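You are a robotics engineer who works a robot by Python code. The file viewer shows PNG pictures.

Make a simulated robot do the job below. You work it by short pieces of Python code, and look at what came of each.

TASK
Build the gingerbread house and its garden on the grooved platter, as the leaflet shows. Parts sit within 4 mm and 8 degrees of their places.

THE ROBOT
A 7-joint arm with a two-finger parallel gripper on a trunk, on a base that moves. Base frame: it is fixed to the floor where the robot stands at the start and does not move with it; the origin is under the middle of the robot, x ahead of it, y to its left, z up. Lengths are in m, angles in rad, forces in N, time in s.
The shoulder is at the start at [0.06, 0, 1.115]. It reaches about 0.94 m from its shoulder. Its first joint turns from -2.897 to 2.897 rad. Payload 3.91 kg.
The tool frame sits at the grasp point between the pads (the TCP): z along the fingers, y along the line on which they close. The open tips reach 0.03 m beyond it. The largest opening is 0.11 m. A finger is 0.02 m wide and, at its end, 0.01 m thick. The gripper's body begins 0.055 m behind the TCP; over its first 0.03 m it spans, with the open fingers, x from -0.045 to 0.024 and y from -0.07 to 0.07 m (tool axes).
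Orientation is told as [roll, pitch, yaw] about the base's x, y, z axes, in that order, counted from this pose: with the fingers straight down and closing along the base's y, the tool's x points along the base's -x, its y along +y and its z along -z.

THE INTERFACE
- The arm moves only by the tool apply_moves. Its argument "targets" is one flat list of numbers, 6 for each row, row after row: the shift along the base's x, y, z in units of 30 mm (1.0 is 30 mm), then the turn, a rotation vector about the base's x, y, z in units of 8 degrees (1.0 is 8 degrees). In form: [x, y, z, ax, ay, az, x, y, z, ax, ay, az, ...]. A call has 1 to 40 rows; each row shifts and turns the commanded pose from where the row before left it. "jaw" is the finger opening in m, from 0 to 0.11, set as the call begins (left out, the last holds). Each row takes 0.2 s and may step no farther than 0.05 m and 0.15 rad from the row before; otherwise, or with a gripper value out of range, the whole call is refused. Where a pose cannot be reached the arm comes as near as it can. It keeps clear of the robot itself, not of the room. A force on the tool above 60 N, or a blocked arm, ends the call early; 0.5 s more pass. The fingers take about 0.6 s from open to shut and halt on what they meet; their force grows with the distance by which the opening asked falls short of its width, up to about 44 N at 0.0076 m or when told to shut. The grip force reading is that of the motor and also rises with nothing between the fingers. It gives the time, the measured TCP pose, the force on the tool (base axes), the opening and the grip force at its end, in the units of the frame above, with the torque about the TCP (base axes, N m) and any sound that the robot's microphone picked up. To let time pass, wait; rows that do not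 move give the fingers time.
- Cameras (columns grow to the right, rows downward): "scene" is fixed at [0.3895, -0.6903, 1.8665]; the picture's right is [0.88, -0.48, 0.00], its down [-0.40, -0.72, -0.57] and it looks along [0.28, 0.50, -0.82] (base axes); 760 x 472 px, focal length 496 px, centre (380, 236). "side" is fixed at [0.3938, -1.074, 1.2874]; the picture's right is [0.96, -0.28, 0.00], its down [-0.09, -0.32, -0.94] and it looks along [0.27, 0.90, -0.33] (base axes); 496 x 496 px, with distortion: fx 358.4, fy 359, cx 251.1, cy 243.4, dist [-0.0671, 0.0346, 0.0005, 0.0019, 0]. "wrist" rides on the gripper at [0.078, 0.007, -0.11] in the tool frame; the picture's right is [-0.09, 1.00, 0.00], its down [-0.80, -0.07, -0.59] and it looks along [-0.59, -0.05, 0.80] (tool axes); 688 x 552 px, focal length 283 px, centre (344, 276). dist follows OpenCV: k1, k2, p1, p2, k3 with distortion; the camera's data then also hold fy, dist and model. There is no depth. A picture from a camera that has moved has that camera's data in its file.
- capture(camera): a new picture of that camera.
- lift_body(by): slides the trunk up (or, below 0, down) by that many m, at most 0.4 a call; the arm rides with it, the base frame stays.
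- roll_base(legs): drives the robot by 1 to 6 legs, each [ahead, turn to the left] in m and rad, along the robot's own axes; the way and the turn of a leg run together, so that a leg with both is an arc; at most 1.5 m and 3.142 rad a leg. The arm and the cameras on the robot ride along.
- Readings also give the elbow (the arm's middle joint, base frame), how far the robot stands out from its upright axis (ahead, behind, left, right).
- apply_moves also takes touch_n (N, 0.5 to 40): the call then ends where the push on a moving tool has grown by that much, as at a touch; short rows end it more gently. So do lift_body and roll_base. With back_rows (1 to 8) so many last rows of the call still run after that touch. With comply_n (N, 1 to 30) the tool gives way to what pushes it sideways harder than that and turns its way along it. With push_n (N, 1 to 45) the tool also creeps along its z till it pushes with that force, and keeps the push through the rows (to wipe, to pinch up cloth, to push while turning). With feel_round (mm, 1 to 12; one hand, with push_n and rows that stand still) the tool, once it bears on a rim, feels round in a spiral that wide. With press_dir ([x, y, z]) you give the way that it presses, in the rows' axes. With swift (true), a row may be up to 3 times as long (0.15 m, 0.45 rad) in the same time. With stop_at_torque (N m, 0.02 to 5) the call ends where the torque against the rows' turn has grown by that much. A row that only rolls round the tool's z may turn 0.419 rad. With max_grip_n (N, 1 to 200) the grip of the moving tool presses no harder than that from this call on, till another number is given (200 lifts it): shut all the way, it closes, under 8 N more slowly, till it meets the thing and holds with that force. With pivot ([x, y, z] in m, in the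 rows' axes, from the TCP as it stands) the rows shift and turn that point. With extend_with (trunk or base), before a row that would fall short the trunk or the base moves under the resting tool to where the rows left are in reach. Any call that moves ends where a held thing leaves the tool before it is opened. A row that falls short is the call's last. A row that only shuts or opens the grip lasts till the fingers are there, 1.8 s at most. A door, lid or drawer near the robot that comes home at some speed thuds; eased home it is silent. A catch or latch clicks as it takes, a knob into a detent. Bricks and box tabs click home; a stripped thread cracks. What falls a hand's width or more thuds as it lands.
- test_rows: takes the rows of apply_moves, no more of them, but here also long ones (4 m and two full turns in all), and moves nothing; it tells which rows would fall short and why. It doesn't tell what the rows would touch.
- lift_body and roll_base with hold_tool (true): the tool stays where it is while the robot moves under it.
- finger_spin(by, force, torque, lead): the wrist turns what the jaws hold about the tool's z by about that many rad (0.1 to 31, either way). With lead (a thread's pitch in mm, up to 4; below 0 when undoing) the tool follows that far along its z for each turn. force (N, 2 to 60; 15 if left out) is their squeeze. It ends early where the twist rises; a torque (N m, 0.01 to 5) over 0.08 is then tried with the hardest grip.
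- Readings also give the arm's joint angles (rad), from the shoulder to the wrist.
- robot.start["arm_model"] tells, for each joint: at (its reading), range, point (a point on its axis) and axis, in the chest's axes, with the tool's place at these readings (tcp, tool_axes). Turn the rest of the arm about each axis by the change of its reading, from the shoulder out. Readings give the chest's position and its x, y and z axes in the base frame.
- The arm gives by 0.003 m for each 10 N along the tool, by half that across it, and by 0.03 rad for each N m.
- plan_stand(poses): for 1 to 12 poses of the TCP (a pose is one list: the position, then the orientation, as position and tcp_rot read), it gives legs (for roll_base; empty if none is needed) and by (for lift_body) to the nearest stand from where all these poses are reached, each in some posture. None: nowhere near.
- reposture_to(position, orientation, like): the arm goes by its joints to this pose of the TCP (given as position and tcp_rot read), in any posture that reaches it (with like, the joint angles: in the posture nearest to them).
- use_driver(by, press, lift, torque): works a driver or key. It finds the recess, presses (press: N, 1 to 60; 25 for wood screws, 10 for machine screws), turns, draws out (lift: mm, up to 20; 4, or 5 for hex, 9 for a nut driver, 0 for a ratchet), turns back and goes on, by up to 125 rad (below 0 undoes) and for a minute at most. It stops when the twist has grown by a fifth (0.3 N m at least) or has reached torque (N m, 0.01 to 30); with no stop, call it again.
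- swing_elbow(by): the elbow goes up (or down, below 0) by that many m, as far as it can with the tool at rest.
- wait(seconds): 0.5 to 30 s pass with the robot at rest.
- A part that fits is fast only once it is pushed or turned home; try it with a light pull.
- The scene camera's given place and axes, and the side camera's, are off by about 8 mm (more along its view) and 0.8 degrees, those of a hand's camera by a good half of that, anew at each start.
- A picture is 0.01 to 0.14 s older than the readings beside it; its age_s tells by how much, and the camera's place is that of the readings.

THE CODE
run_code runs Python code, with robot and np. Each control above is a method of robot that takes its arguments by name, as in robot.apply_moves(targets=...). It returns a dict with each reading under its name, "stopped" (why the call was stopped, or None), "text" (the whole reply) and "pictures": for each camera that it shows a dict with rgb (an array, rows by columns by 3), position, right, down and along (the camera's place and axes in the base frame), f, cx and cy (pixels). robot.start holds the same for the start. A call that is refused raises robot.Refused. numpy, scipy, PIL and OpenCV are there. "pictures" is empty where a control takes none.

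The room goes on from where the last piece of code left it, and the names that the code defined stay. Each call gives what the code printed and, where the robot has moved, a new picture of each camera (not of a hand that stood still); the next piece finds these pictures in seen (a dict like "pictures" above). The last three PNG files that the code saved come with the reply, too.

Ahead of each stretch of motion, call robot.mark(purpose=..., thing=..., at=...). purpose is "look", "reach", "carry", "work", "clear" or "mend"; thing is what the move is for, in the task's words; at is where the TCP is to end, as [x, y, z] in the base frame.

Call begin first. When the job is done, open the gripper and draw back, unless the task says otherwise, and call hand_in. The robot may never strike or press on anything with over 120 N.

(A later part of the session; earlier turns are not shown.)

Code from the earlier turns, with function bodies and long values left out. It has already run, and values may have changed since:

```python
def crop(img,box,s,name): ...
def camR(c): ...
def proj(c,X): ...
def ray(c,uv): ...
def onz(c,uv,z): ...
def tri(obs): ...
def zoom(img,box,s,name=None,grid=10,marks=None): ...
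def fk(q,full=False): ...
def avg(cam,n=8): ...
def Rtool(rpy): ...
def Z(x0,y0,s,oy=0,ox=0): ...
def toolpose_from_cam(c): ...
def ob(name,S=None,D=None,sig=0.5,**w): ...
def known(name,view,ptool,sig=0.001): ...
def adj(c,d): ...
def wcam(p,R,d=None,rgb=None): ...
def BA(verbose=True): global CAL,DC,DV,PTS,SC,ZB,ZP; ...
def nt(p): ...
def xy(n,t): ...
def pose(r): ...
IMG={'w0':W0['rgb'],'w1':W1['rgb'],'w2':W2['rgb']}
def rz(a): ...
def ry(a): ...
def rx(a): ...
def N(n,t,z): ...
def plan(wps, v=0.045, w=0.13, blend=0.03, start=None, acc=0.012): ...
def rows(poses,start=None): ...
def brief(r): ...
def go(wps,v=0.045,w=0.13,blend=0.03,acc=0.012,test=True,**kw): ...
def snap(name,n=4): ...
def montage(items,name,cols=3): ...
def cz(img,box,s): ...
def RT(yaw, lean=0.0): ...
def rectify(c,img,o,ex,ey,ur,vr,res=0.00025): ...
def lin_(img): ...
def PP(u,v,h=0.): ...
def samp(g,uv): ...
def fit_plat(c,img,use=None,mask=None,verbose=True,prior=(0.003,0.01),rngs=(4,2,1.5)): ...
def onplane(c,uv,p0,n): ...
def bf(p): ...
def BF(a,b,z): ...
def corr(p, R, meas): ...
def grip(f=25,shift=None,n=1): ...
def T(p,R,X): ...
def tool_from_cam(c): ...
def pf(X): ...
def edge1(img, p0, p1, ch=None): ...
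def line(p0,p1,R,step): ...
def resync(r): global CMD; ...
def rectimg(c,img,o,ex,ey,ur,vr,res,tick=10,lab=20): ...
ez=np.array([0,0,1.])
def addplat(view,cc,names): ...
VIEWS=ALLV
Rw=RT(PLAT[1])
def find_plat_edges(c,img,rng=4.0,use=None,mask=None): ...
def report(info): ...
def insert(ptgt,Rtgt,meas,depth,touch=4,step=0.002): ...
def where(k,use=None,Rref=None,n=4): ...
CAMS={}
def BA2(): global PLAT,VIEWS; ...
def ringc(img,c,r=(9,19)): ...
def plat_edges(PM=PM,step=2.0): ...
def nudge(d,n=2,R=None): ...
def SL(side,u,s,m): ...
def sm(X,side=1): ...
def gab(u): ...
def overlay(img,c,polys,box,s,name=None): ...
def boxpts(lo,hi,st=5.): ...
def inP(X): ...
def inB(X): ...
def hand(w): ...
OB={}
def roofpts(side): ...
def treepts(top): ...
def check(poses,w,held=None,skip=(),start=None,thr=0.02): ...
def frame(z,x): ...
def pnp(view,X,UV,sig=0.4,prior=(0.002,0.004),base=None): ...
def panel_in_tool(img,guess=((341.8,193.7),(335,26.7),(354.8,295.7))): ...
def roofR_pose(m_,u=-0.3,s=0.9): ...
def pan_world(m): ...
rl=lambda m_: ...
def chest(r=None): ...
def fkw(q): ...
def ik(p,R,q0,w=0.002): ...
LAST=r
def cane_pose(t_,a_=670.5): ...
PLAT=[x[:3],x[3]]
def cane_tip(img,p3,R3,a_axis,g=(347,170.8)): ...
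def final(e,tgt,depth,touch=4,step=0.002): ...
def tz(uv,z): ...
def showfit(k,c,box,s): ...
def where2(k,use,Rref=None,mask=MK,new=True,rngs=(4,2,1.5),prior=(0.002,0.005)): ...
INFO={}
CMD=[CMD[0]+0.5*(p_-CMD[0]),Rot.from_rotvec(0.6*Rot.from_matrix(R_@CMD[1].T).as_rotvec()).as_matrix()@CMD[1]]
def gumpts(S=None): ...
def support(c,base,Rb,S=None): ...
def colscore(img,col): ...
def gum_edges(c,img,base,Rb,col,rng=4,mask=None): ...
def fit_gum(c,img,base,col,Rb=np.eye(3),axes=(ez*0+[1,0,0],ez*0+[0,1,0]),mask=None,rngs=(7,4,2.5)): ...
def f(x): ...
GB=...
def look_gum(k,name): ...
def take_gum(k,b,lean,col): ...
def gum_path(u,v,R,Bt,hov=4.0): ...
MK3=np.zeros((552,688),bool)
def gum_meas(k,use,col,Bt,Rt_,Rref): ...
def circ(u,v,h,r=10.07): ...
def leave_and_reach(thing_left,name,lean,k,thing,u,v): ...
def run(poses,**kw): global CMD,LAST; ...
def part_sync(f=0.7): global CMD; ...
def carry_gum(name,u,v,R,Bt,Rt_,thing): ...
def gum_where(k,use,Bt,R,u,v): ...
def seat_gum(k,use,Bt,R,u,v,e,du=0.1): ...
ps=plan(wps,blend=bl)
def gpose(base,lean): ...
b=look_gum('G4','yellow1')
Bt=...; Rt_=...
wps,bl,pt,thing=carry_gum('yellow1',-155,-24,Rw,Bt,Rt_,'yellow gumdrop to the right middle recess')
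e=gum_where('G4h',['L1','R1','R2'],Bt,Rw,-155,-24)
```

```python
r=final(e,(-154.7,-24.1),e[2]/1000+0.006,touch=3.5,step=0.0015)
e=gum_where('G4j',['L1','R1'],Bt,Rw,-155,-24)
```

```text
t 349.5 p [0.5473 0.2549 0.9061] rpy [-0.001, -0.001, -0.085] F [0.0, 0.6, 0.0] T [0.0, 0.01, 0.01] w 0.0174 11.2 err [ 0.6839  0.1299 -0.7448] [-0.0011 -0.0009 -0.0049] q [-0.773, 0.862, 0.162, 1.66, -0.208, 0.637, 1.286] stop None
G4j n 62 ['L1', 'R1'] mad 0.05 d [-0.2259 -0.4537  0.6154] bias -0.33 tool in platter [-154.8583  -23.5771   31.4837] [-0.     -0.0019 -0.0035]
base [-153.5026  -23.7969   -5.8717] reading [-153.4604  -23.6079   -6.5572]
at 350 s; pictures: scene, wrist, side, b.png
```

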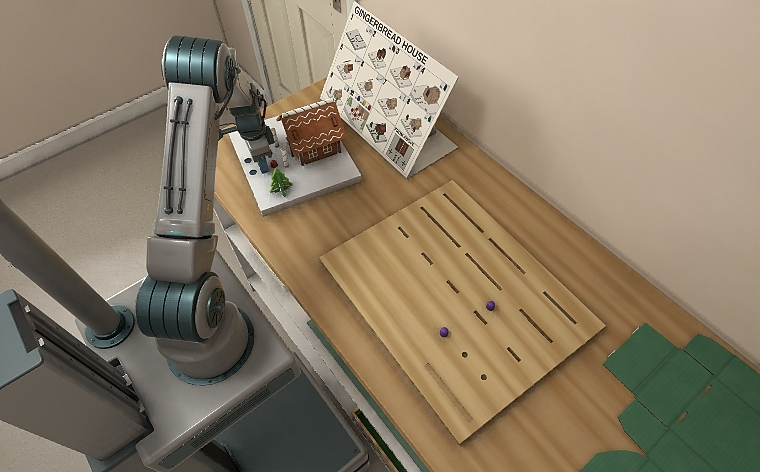

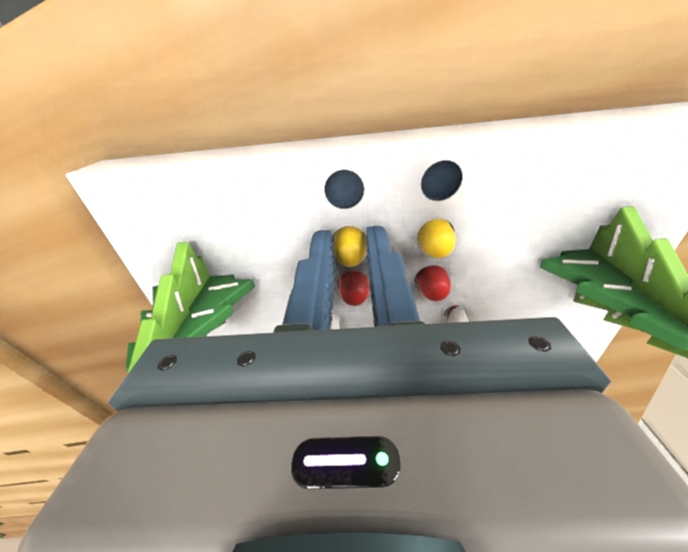

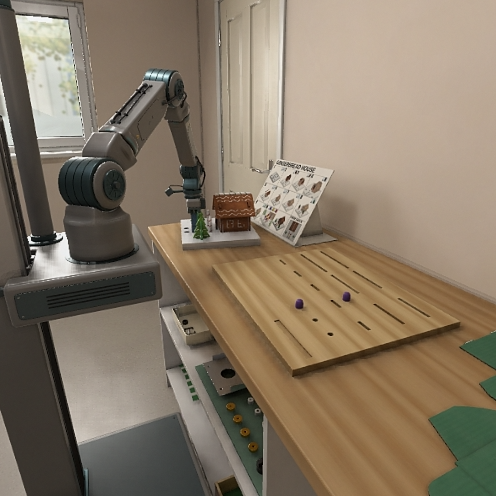

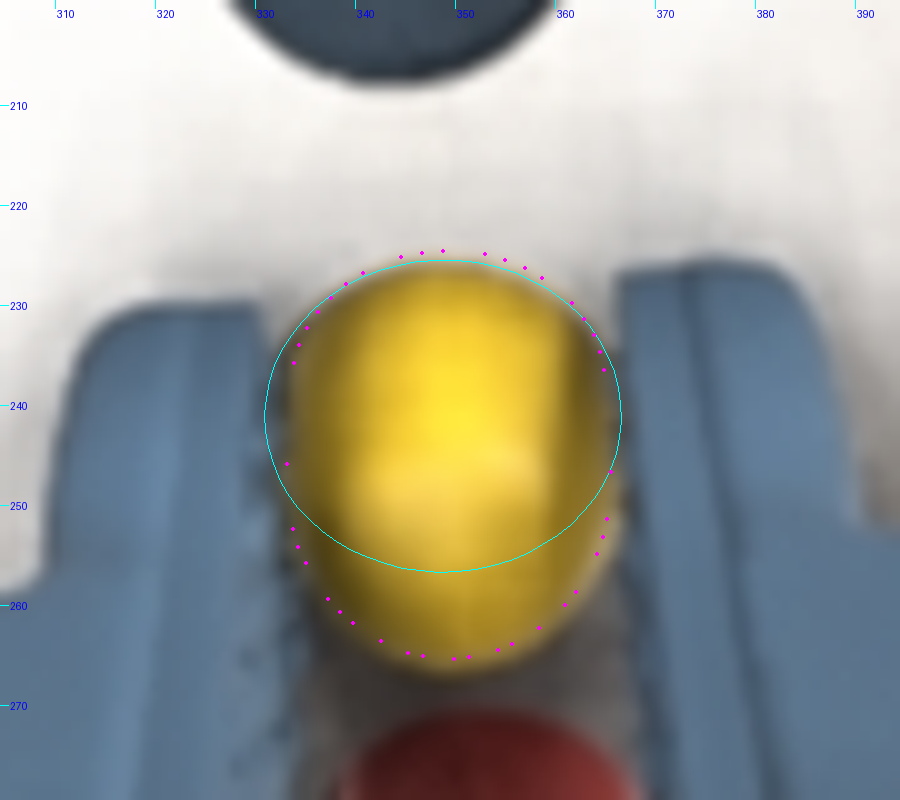

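```python
wps,bl=leave_and_reach('right yellow gumdrop','purple2',0.,'G4','first purple gumdrop',-155,-24)
ps=plan(wps,blend=bl);check(ps,38,thr=0.015,skip=['platter'])
```

```text
t 350.3 p [0.547  0.2545 0.9058] rpy [-0.001, -0.001, -0.085] F [-0.2, -0.1, 0.7] T [-0.02, -0.01, -0.01] w 0.0319 0.1 err [ 0.3839 -0.2701 -1.0448] [-0.0011 -0.0009 -0.0049] q [-0.773, 0.862, 0.162, 1.662, -0.208, 0.635, 1.288] stop None
   ['mean force: [0.2, -0.1, 0.2]']
23
clearances <25mm: {'roofL': (np.float64(23.2), 'row 2/23', array([-57.,  25., -67.])), 'board': (np.float64(9.4), 'row 23/23', array([ 2., 19., 30.])), 'purple2': (np.float64(5.5), 'row 23/23', array([  6., -16.,  22.])), 'roofR': (np.float64(23.2), 'row 1/23', array([-57.,  14., -89.])), 'g-125_24': (np.float64(20.7), 'row 1/23', array([-10.,  26.,  30.])), 'g-125_-24': (np.float64(16.7), 'row 1/23', array([-10., -16.,  30.])), 'g-155_24': (np.float64(12.6), 'row 1/23', array([-2., 26., 30.])), 'g-155_-24': (np.float64(6.7), 'row 1/23', array([ -2., -16.,  30.]))}
every row is in reach
clearances <15mm: {'board': (np.float64(9.3), 'row 23/23', array([ 2., 19., 30.])), 'purple2': (np.float64(8.5), 'row 23/23', array([  6., -19.,  22.])), 'g-155_24': (np.float64(9.6), 'row 1/23', array([-2., 29., 30.])), 'g-155_-24': (np.float64(9.6), 'row 1/23', array([ -2., -19.,  30.]))}
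at 350 s; pictures: scene, wrist, side, b.png
```

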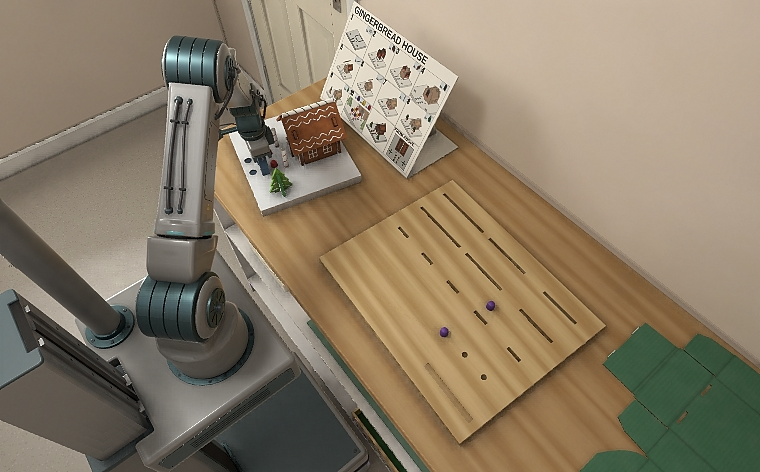

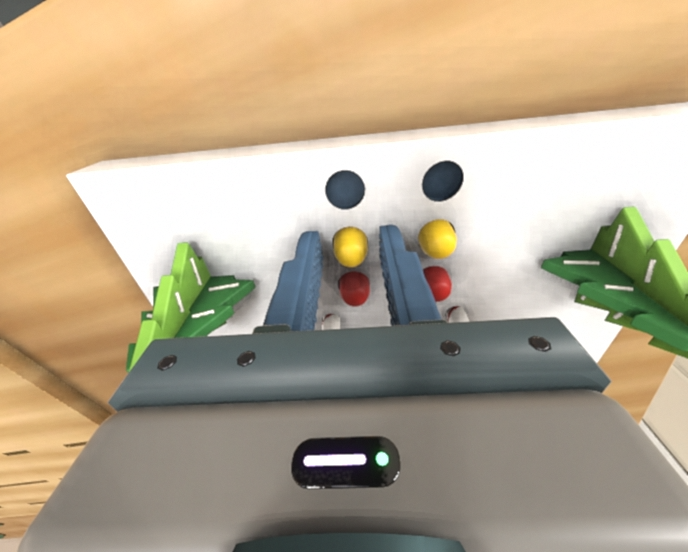

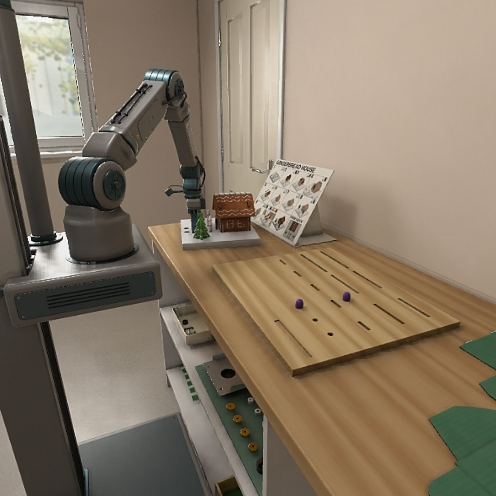

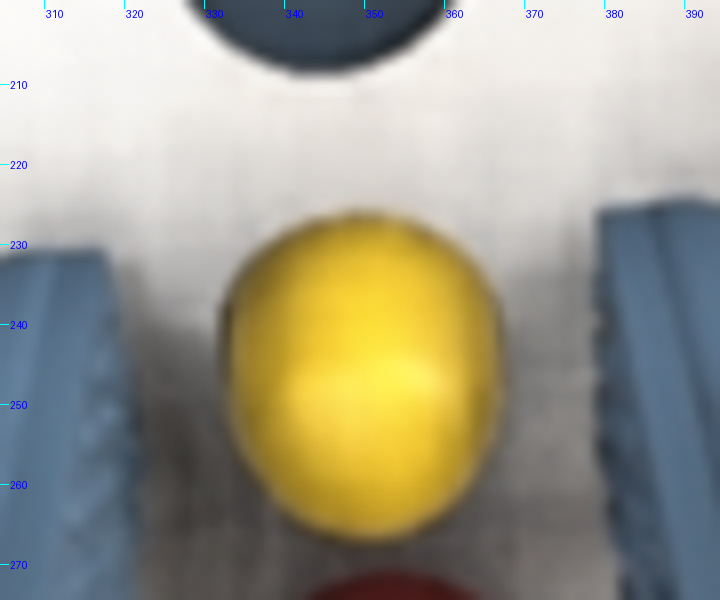

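```python
r=go(wps,blend=bl,jaw=0.038)
b=look_gum('G5','purple2')
if np.linalg.norm(b-BF(*GB['purple2'],ZB*1000))<0.004:
    Bt,Rt_=take_gum('G5c',b,0.,'purple')
```

```text
t 355.4 p [ 0.8311 -0.383   0.9046] rpy [-0.003, -0.001, -0.083] F [0.0, 0.4, -0.2] T [-0.04, -0.03, 0.02] w 0.0376 0.2 err [-0.9521  1.2428  0.2563] [-0.0031 -0.0008 -0.003 ] q [0.536, 0.932, 0.141, 1.51, -0.176, 0.714, -0.077] stop None
G5 [ 791.  -464.9  865.1] edges 40 in tool [-2.0953 -1.1924 39.4622]
shift [ 2.0187 -1.4833 -3.2563]
t 356.8 p [ 0.8327 -0.3853  0.8996] rpy [-0.001, 0.001, -0.085] F [0.1, 0.5, 0.1] T [-0.02, -0.02, 0.02] w 0.0182 6.8 err [-1.3708  0.4261 -1.4873] [-0.0009  0.0011 -0.005 ] q [0.538, 0.944, 0.141, 1.497, -0.176, 0.714, -0.08] stop None
   ['mean force: [0.09, 0.07, -0.12]']
G5c [ 790.3 -465.7  865.1] edges 24 in tool [ 0.2399 -0.03   34.4566] lowest corner over board 4.466356820179818
at 357 s; pictures: scene, wrist, side, a.png
```

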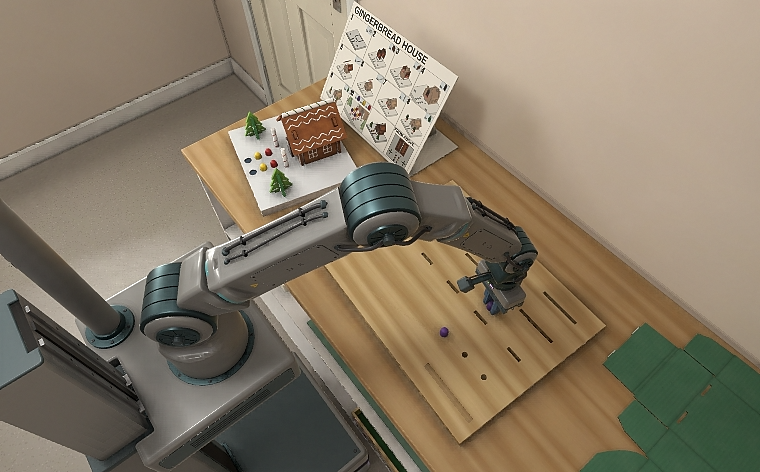

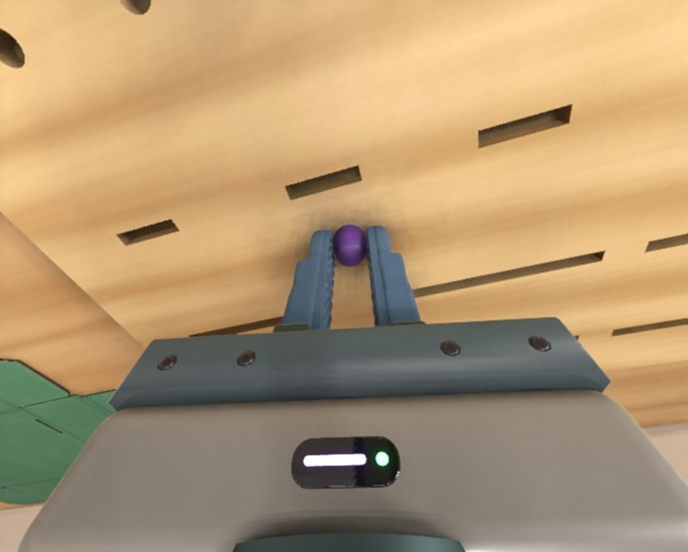

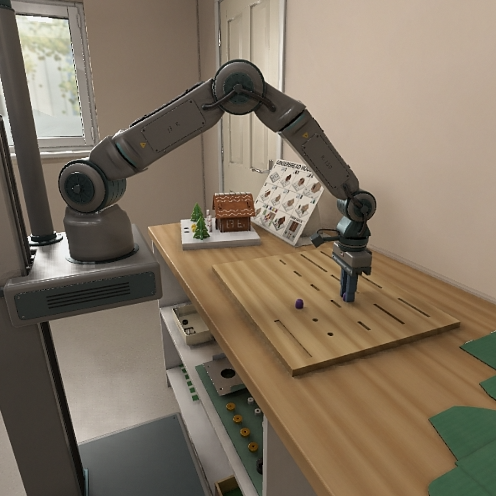

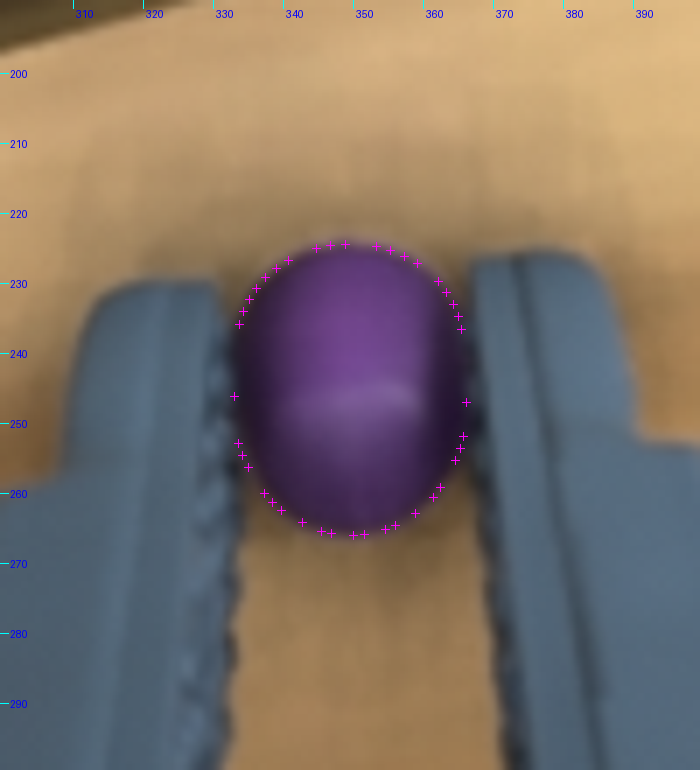

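```python
Bt=Bt+np.array([-0.00025,0,0.0005])
wps,bl,pt,thing=carry_gum('purple2',-185,24,Rw,Bt,Rt_,'purple gumdrop to the left front recess')
robot.mark(purpose='carry',thing=thing,at=list(map(float,pt-[0,0,0.009])))
r=go(wps,blend=bl)
del OB['purple2']
MK3[214:222]=False;MK3[222:226,328:368]=True
e=gum_where('G5h',['L1','R1','eL','eR'],Bt,Rw,-185,24)
zoom(IMG['G5h'],(0,130,688,335),2,'a.png',marks=INFO['G5h'][1])
```

```text
24
clearances <30mm: {'g-155_24': (np.float64(11.8), 'row 24/24', array([-9.,  1., 35.])), 'g-155_-24': (np.float64(26.6), 'row 24/24', array([-10., -19.,  30.]))}
t 362.1 p [0.5211 0.3048 0.917 ] rpy [0.002, 0.0, -0.075] F [0.1, 0.1, 0.1] T [0.0, 0.01, 0.02] w 0.0181 6.8 err [0.1493 0.2626 1.7425] [ 0.002  -0.0002  0.0051] q [-0.859, 0.904, 0.166, 1.529, -0.197, 0.724, 1.342] stop None
G5h n 82 ['L1', 'R1', 'eL', 'eR'] mad 0.06 d [ 1.0844 -0.4183 -1.6341] bias -0.4 tool in platter [-183.6539   23.9277   40.1506] [ 0.0023 -0.0013  0.004 ]
base [-183.6057   23.9807    5.194 ] reading [-184.8724   24.3437    6.7425]
at 362 s; pictures: scene, wrist, side, b.png, a.png
```

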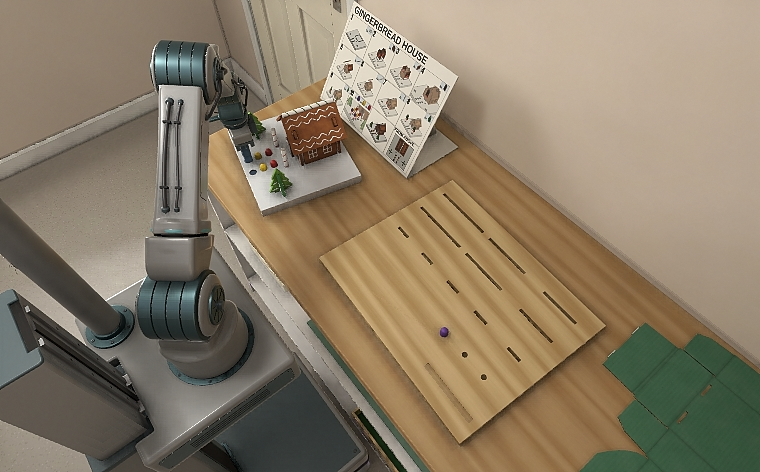

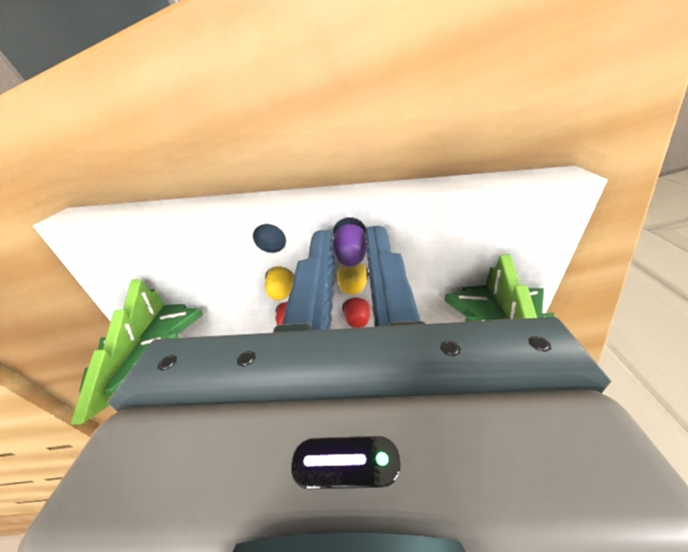

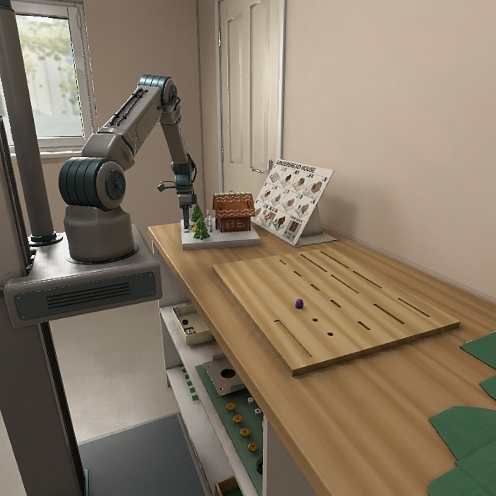

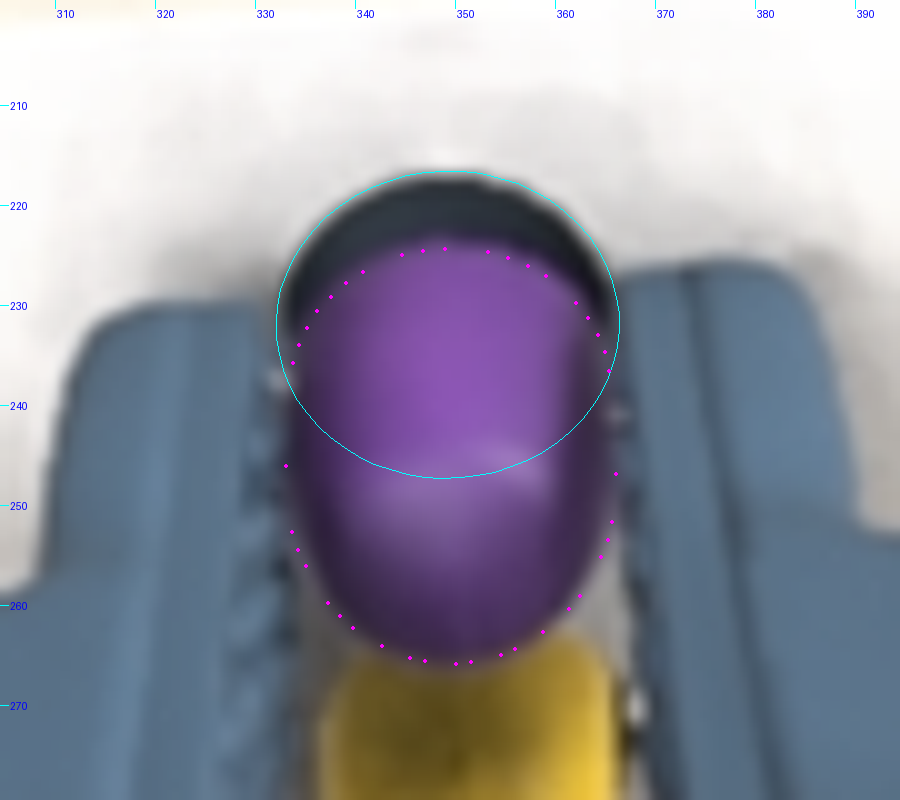

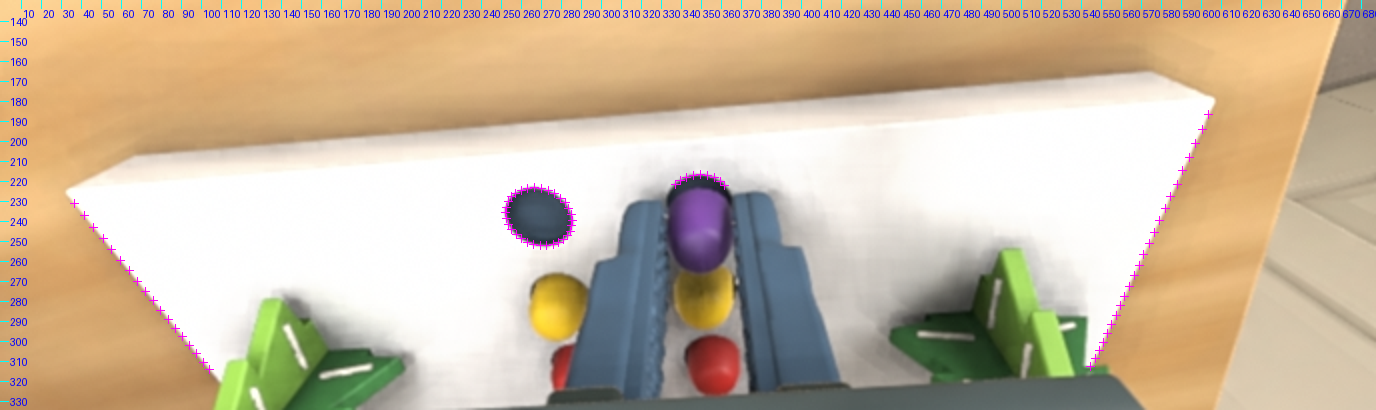

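```python
r=final(e,(-184.8,24.0),e[2]/1000+0.005,touch=3.5,step=0.0015)
e=gum_where('G5j',['R1','eL','eR'],Bt,Rw,-185,24)
```

```text
t 364.1 p [0.5197 0.3039 0.9089] rpy [0.003, -0.001, -0.077] F [2.0, -1.0, 2.2] T [-0.01, -0.02, -0.03] w 0.0181 6.2 err [-0.0618 -0.752   0.    ] [ 0.0029 -0.0012  0.0031] q [-0.866, 0.913, 0.161, 1.531, -0.197, 0.712, 1.347] stop stopped in row 8: the force on the tool changed by as much as was asked; the commanded pose now lies on the row's line, as far along as the tool got
   ["stopped in row 8: the force on the tool changed by as much as was asked; the commanded pose now lies on the row's line, as far along as the tool got"]
G5j n 69 ['R1', 'eL', 'eR'] mad 0.05 d [ 0.3546  0.4059 -0.0338] bias -0.43 tool in platter [-185.7375   23.7969   33.6706] [ 0.0024 -0.0025  0.0045]
base [-185.6475   23.8591   -1.2859] reading [-186.1611   23.3698   -1.3574]
at 364 s; pictures: scene, wrist, side, b.png
```

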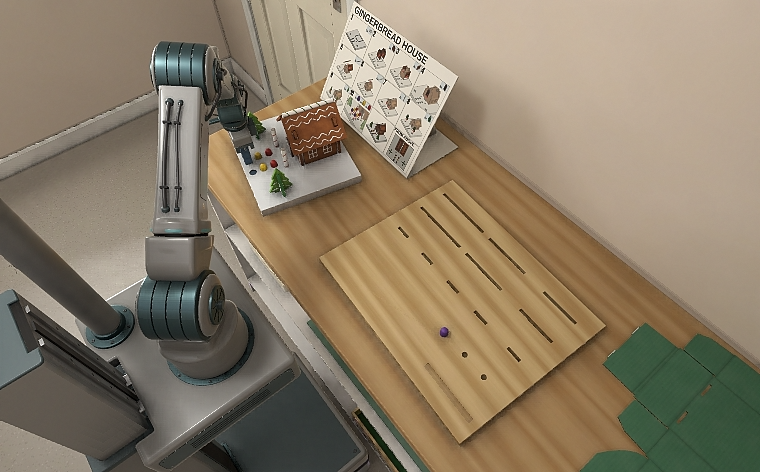

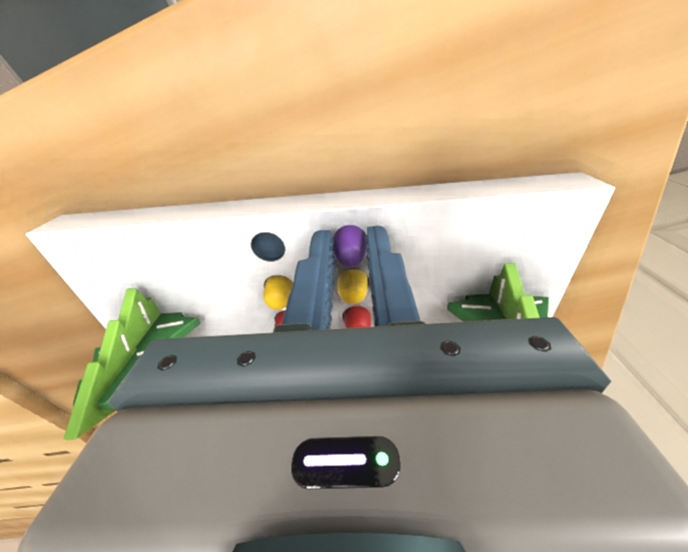

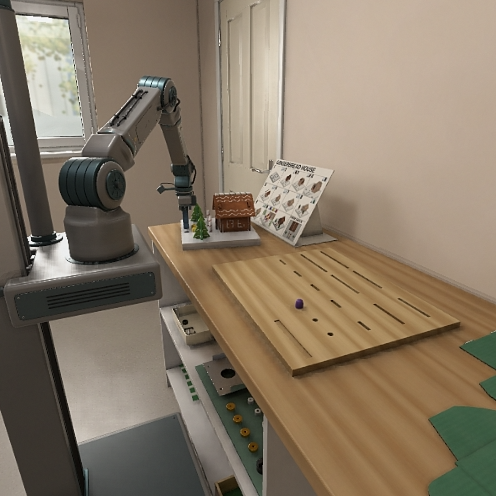

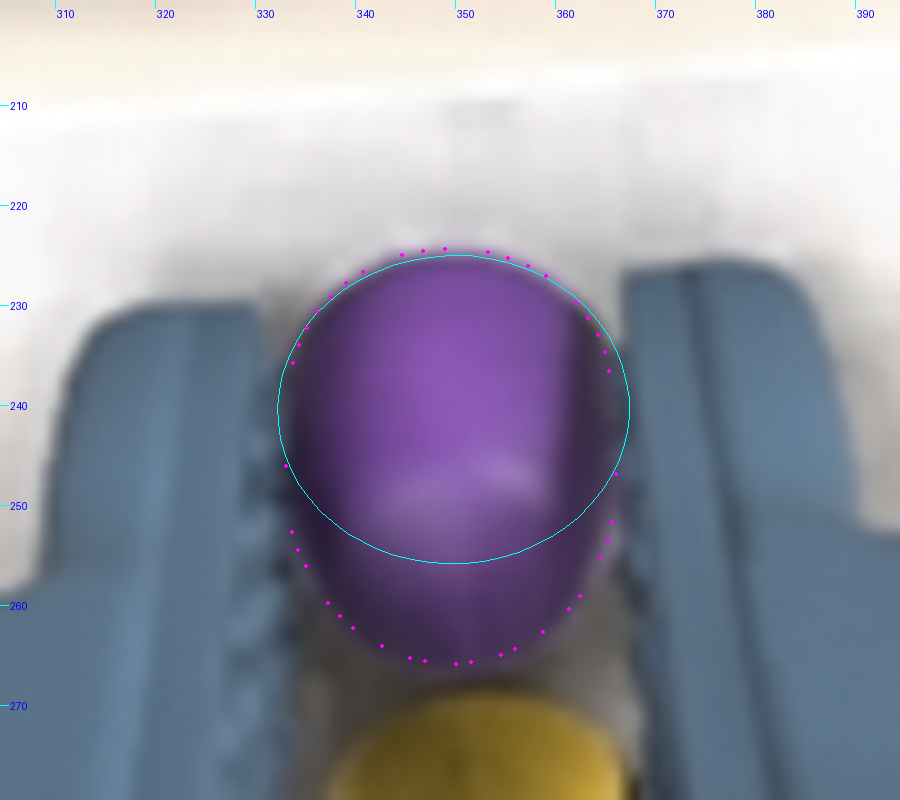

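```python
d=rz(PLAT[1])@np.array([1.1,0,0.1])/1000;p1=CMD[0]+d
r=run([(p1,CMD[1])]*2+line(p1,p1-[0,0,0.004],CMD[1],0.0013),touch_n=3.5)
e=gum_where('G5k',['R1','eL','eR'],Bt,Rw,-185,24)
```

```text
t 365.6 p [0.5215 0.3046 0.9053] rpy [0.005, -0.003, -0.077] F [3.3, -0.1, 1.0] T [-0.01, -0.08, 0.01] w 0.0181 6.0 err [0.6417 0.0358 0.3   ] [ 0.0047 -0.0034  0.0031] q [-0.867, 0.918, 0.159, 1.531, -0.199, 0.705, 1.349] stop None
G5k n 69 ['R1', 'eL', 'eR'] mad 0.04 d [-0.4891 -0.3193  0.8379] bias -0.34 tool in platter [-185.0301   23.5729   30.7717] [ 0.0029 -0.0023  0.0031]
base [-184.9479   23.6514   -4.1847] reading [-184.353    24.2814   -4.9571]
at 366 s; pictures: scene, wrist, side, b.png
```

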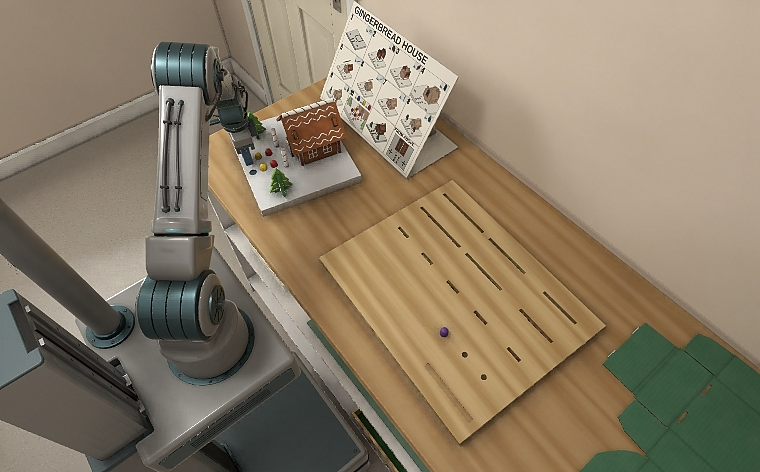

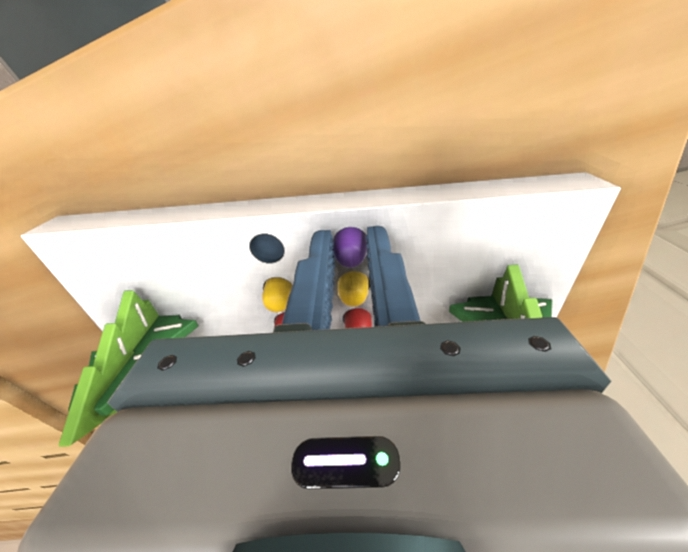

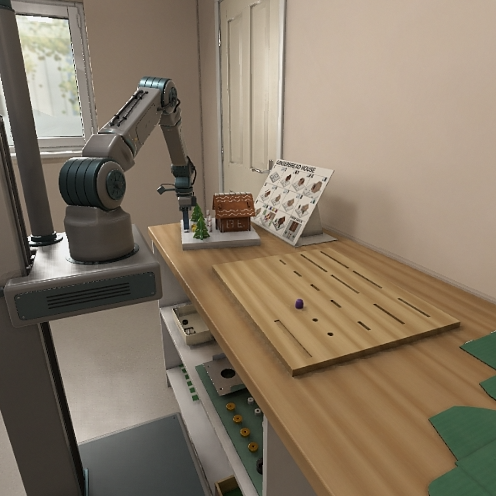

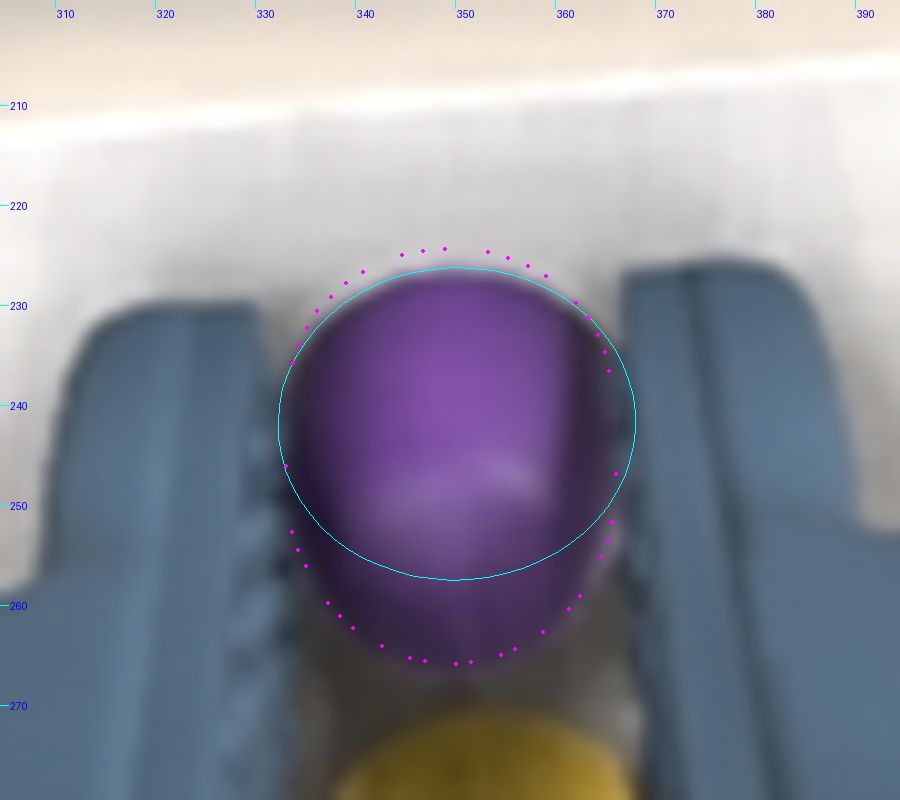

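```python
wps,bl=leave_and_reach('left purple gumdrop','purple1',0.,'G5','second purple gumdrop',-185,24)
ps=plan(wps,blend=bl);check(ps,38,thr=0.015,skip=['platter'])
VIEWS['G5r']=pose(LAST);m=where2('G5r',['R1','eL','eR'],Rw,mask=MK3,new=False)
cc=CAMS['G5r']
zoom(IMG['G5r'],(305,200,395,310),8,'b.png',marks=np.r_[support(cc,PP(-185,24,-4.5),np.eye(3))[1],support(cc,PP(-155,24,-4.5),np.eye(3))[1]])
```

```text
t 366.3 p [0.5205 0.3044 0.9058] rpy [0.005, -0.003, -0.077] F [2.2, 2.6, 3.9] T [-0.03, 0.0, 0.01] w 0.0315 0.1 err [-0.3583 -0.1642  0.8   ] [ 0.0047 -0.0034  0.0031] q [-0.869, 0.918, 0.159, 1.531, -0.199, 0.705, 1.349] stop None
   ['mean force: [1.82, 0.79, 2.09]']
23
clearances <25mm: {'board': (np.float64(9.3), 'row 23/23', array([-2., 26., 30.])), 'purple1': (np.float64(5.3), 'row 23/23', array([-6., 16., 22.])), 'g-155_24': (np.float64(16.6), 'row 1/23', array([-10., -16.,  30.])), 'g-155_-24': (np.float64(20.3), 'row 1/23', array([-11., -32.,  10.])), 'g-185_24': (np.float64(7.0), 'row 1/23', array([ -2., -16.,  30.]))}
every row is in reach
clearances <15mm: {'board': (np.float64(9.4), 'row 23/23', array([-2., 26., 30.])), 'purple1': (np.float64(8.3), 'row 23/23', array([-6., 19., 22.])), 'g-185_24': (np.float64(10.0), 'row 1/23', array([ -2., -19.,  30.]))}
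G5r n 68 ['R1', 'eL', 'eR'] mad 0.04 d [-0.6859  0.5563  0.1826] bias -0.38 tool in platter [-186.1444   24.2487   30.7099] [ 0.0033 -0.0035  0.0037]
at 366 s; pictures: scene, wrist, side, b.png
```

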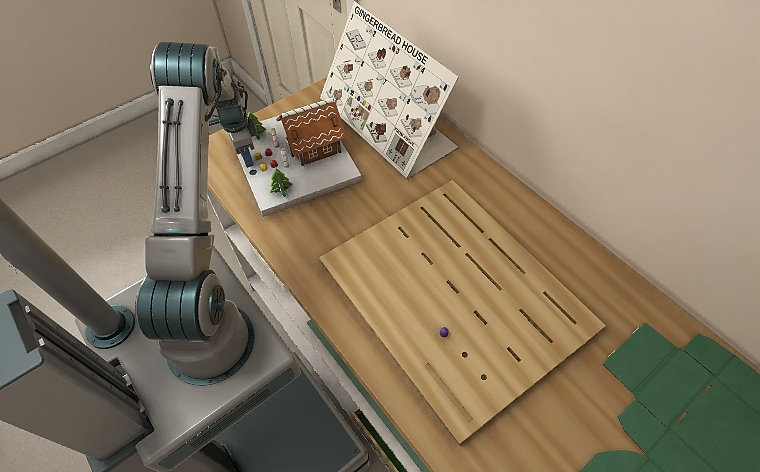

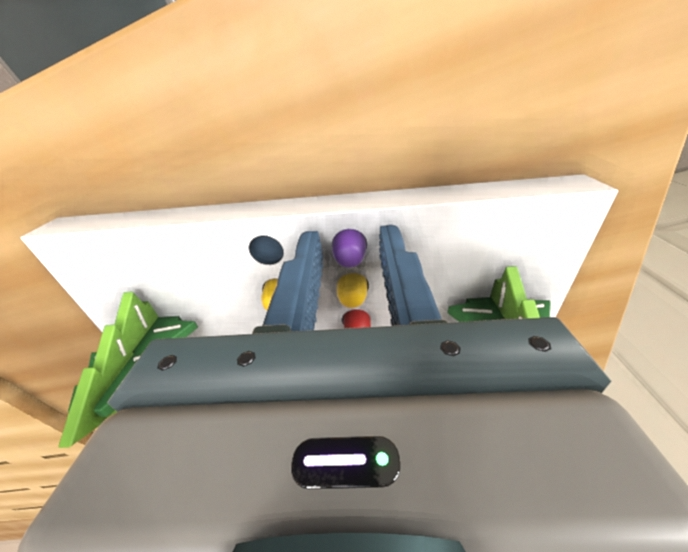

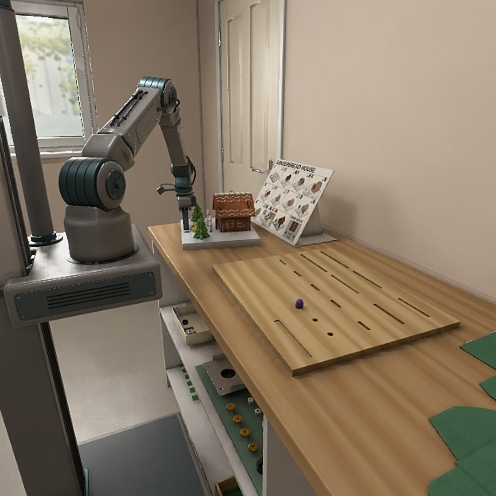

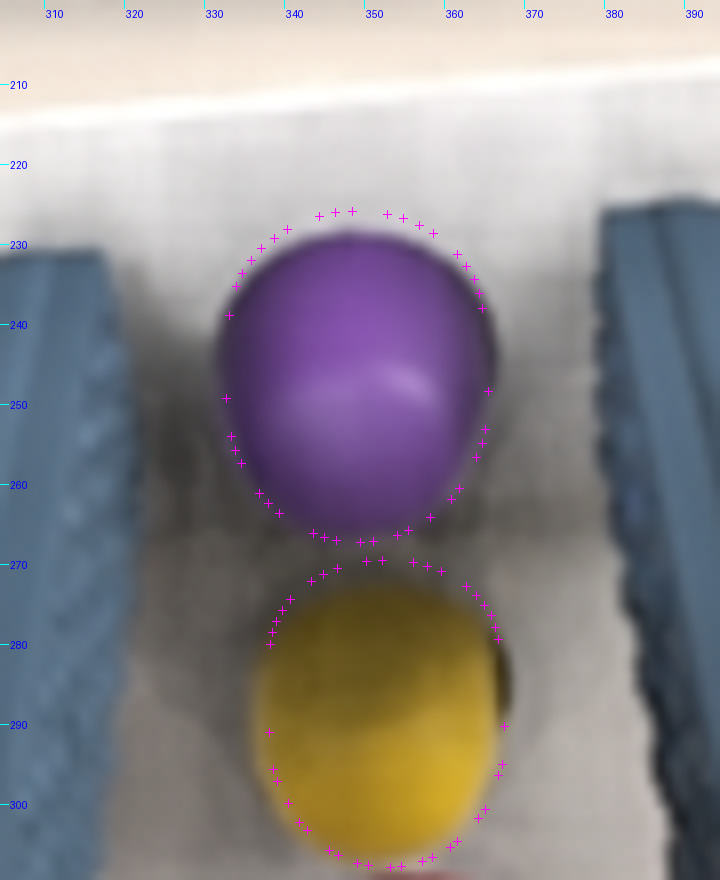

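```python
def gpose(base,lean):
    R=RT(PLAT[1],lean)
    return base+ez*0.0068-R@np.array([0,0,0.030]),R
r=go(wps,blend=bl,jaw=0.038)
b=look_gum('G6','purple1')
if np.linalg.norm(b-BF(*GB['purple1'],ZB*1000))<0.004:
    Bt,Rt_=take_gum('G6c',b,0.,'purple')
```

```text
t 371.3 p [ 0.706  -0.3834  0.9031] rpy [0.005, -0.003, -0.077] F [0.1, -0.5, -1.0] T [-0.01, 0.04, 0.0] w 0.0376 0.0 err [-0.7562  2.0326 -1.2437] [ 0.0047 -0.0034  0.003 ] q [0.606, 0.728, 0.101, 1.979, -0.152, 0.438, -0.161] stop None
G6 [ 665.8 -451.8  865.1] edges 40 in tool [-1.0963 -0.464  37.9579]
shift [ 1.1855 -0.3665 -1.1563]
t 373.0 p [ 0.7076 -0.3864  0.9036] rpy [0.003, -0.003, -0.077] F [0.2, 0.4, 0.2] T [0.0, -0.01, 0.0] w 0.0174 11.7 err [-0.3417 -0.6009  0.4127] [ 0.0028 -0.0032  0.003 ] q [0.606, 0.735, 0.101, 1.97, -0.152, 0.442, -0.161] stop None
   ['mean force: [-0.27, -0.03, -0.12]']
G6c [ 666.4 -454.5  865.1] edges 25 in tool [-0.3037 -0.093  38.4573] lowest corner over board 8.42659686604652
at 373 s; pictures: scene, wrist, side, a.png
```

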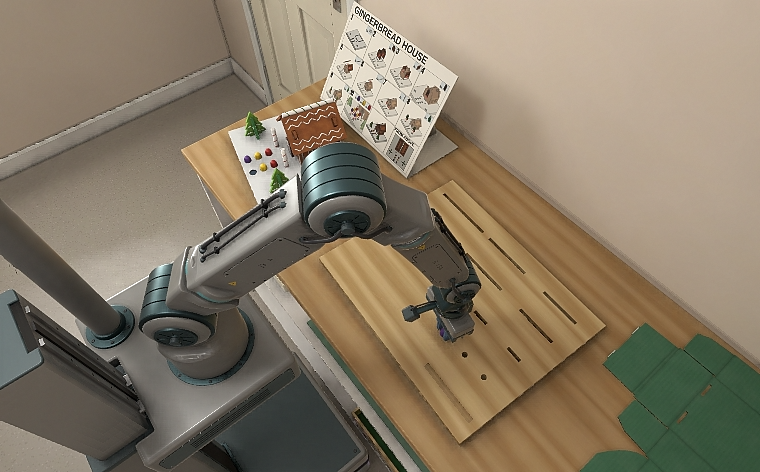

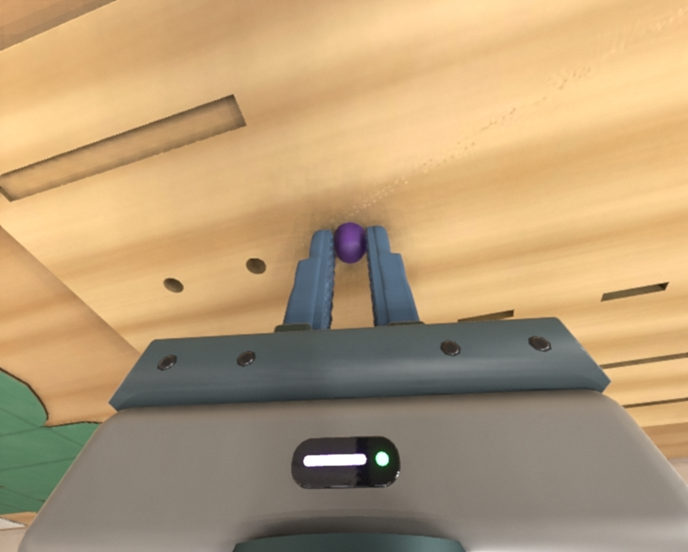

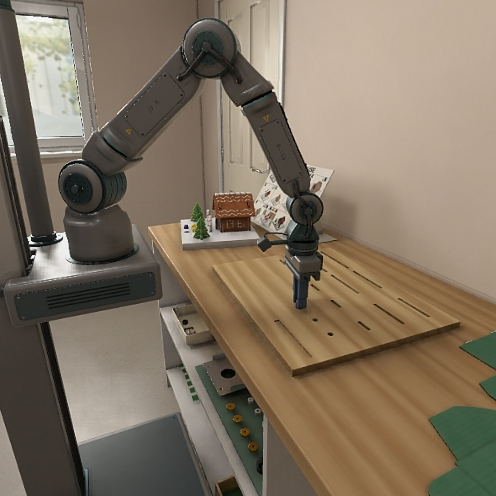

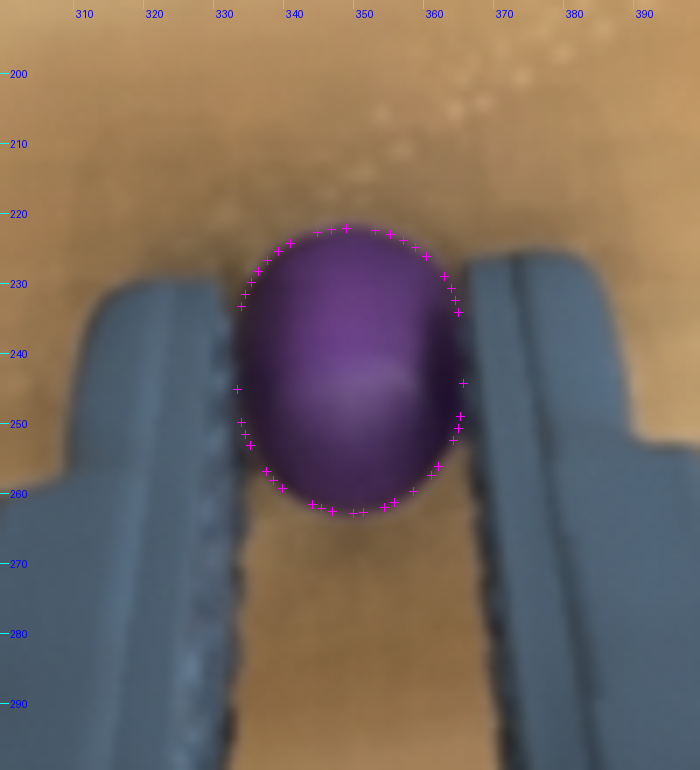

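```python
Bt=Bt+np.array([0.0005,0,-0.0009])
wps,bl,pt,thing=carry_gum('purple1',-185,-24,Rw,Bt,Rt_,'purple gumdrop to the right front recess')
robot.mark(purpose='carry',thing=thing,at=list(map(float,pt-[0,0,0.009])))
r=go(wps,blend=bl)
del OB['purple1']
MK3[222:226,328:368]=False;MK3[220:226,334:364]=True
e=gum_where('G6h',['R1','eL','eR'],Bt,Rw,-185,-24)
zoom(IMG['G6h'],(0,130,688,335),2,'a.png',marks=INFO['G6h'][1])
```

```text
22
clearances <30mm: {'g-155_24': (np.float64(26.6), 'row 22/22', array([-10.,  19.,  30.])), 'g-155_-24': (np.float64(11.8), 'row 22/22', array([-9.,  1., 38.])), 'g-185_24': (np.float64(20.6), 'row 22/22', array([ 2., 19., 30.]))}
t 377.9 p [0.5182 0.2543 0.9181] rpy [0.001, 0.003, -0.078] F [0.5, 0.5, -0.8] T [0.0, -0.03, 0.02] w 0.0172 11.4 err [ 0.8724 -2.437   0.2418] [0.0012 0.0029 0.0021] q [-0.833, 0.813, 0.14, 1.717, -0.171, 0.621, 1.302] stop None
G6h n 48 ['R1', 'eL', 'eR'] mad 0.04 d [ 0.7309  1.1978 -0.1875] bias -0.22 tool in platter [-183.1553  -24.7867   42.5658] [0.003  0.0032 0.0026]
base [-183.4818  -24.7776    5.0093] reading [-184.0483  -26.3226    5.2425]
at 378 s; pictures: scene, wrist, side, b.png, a.png
```

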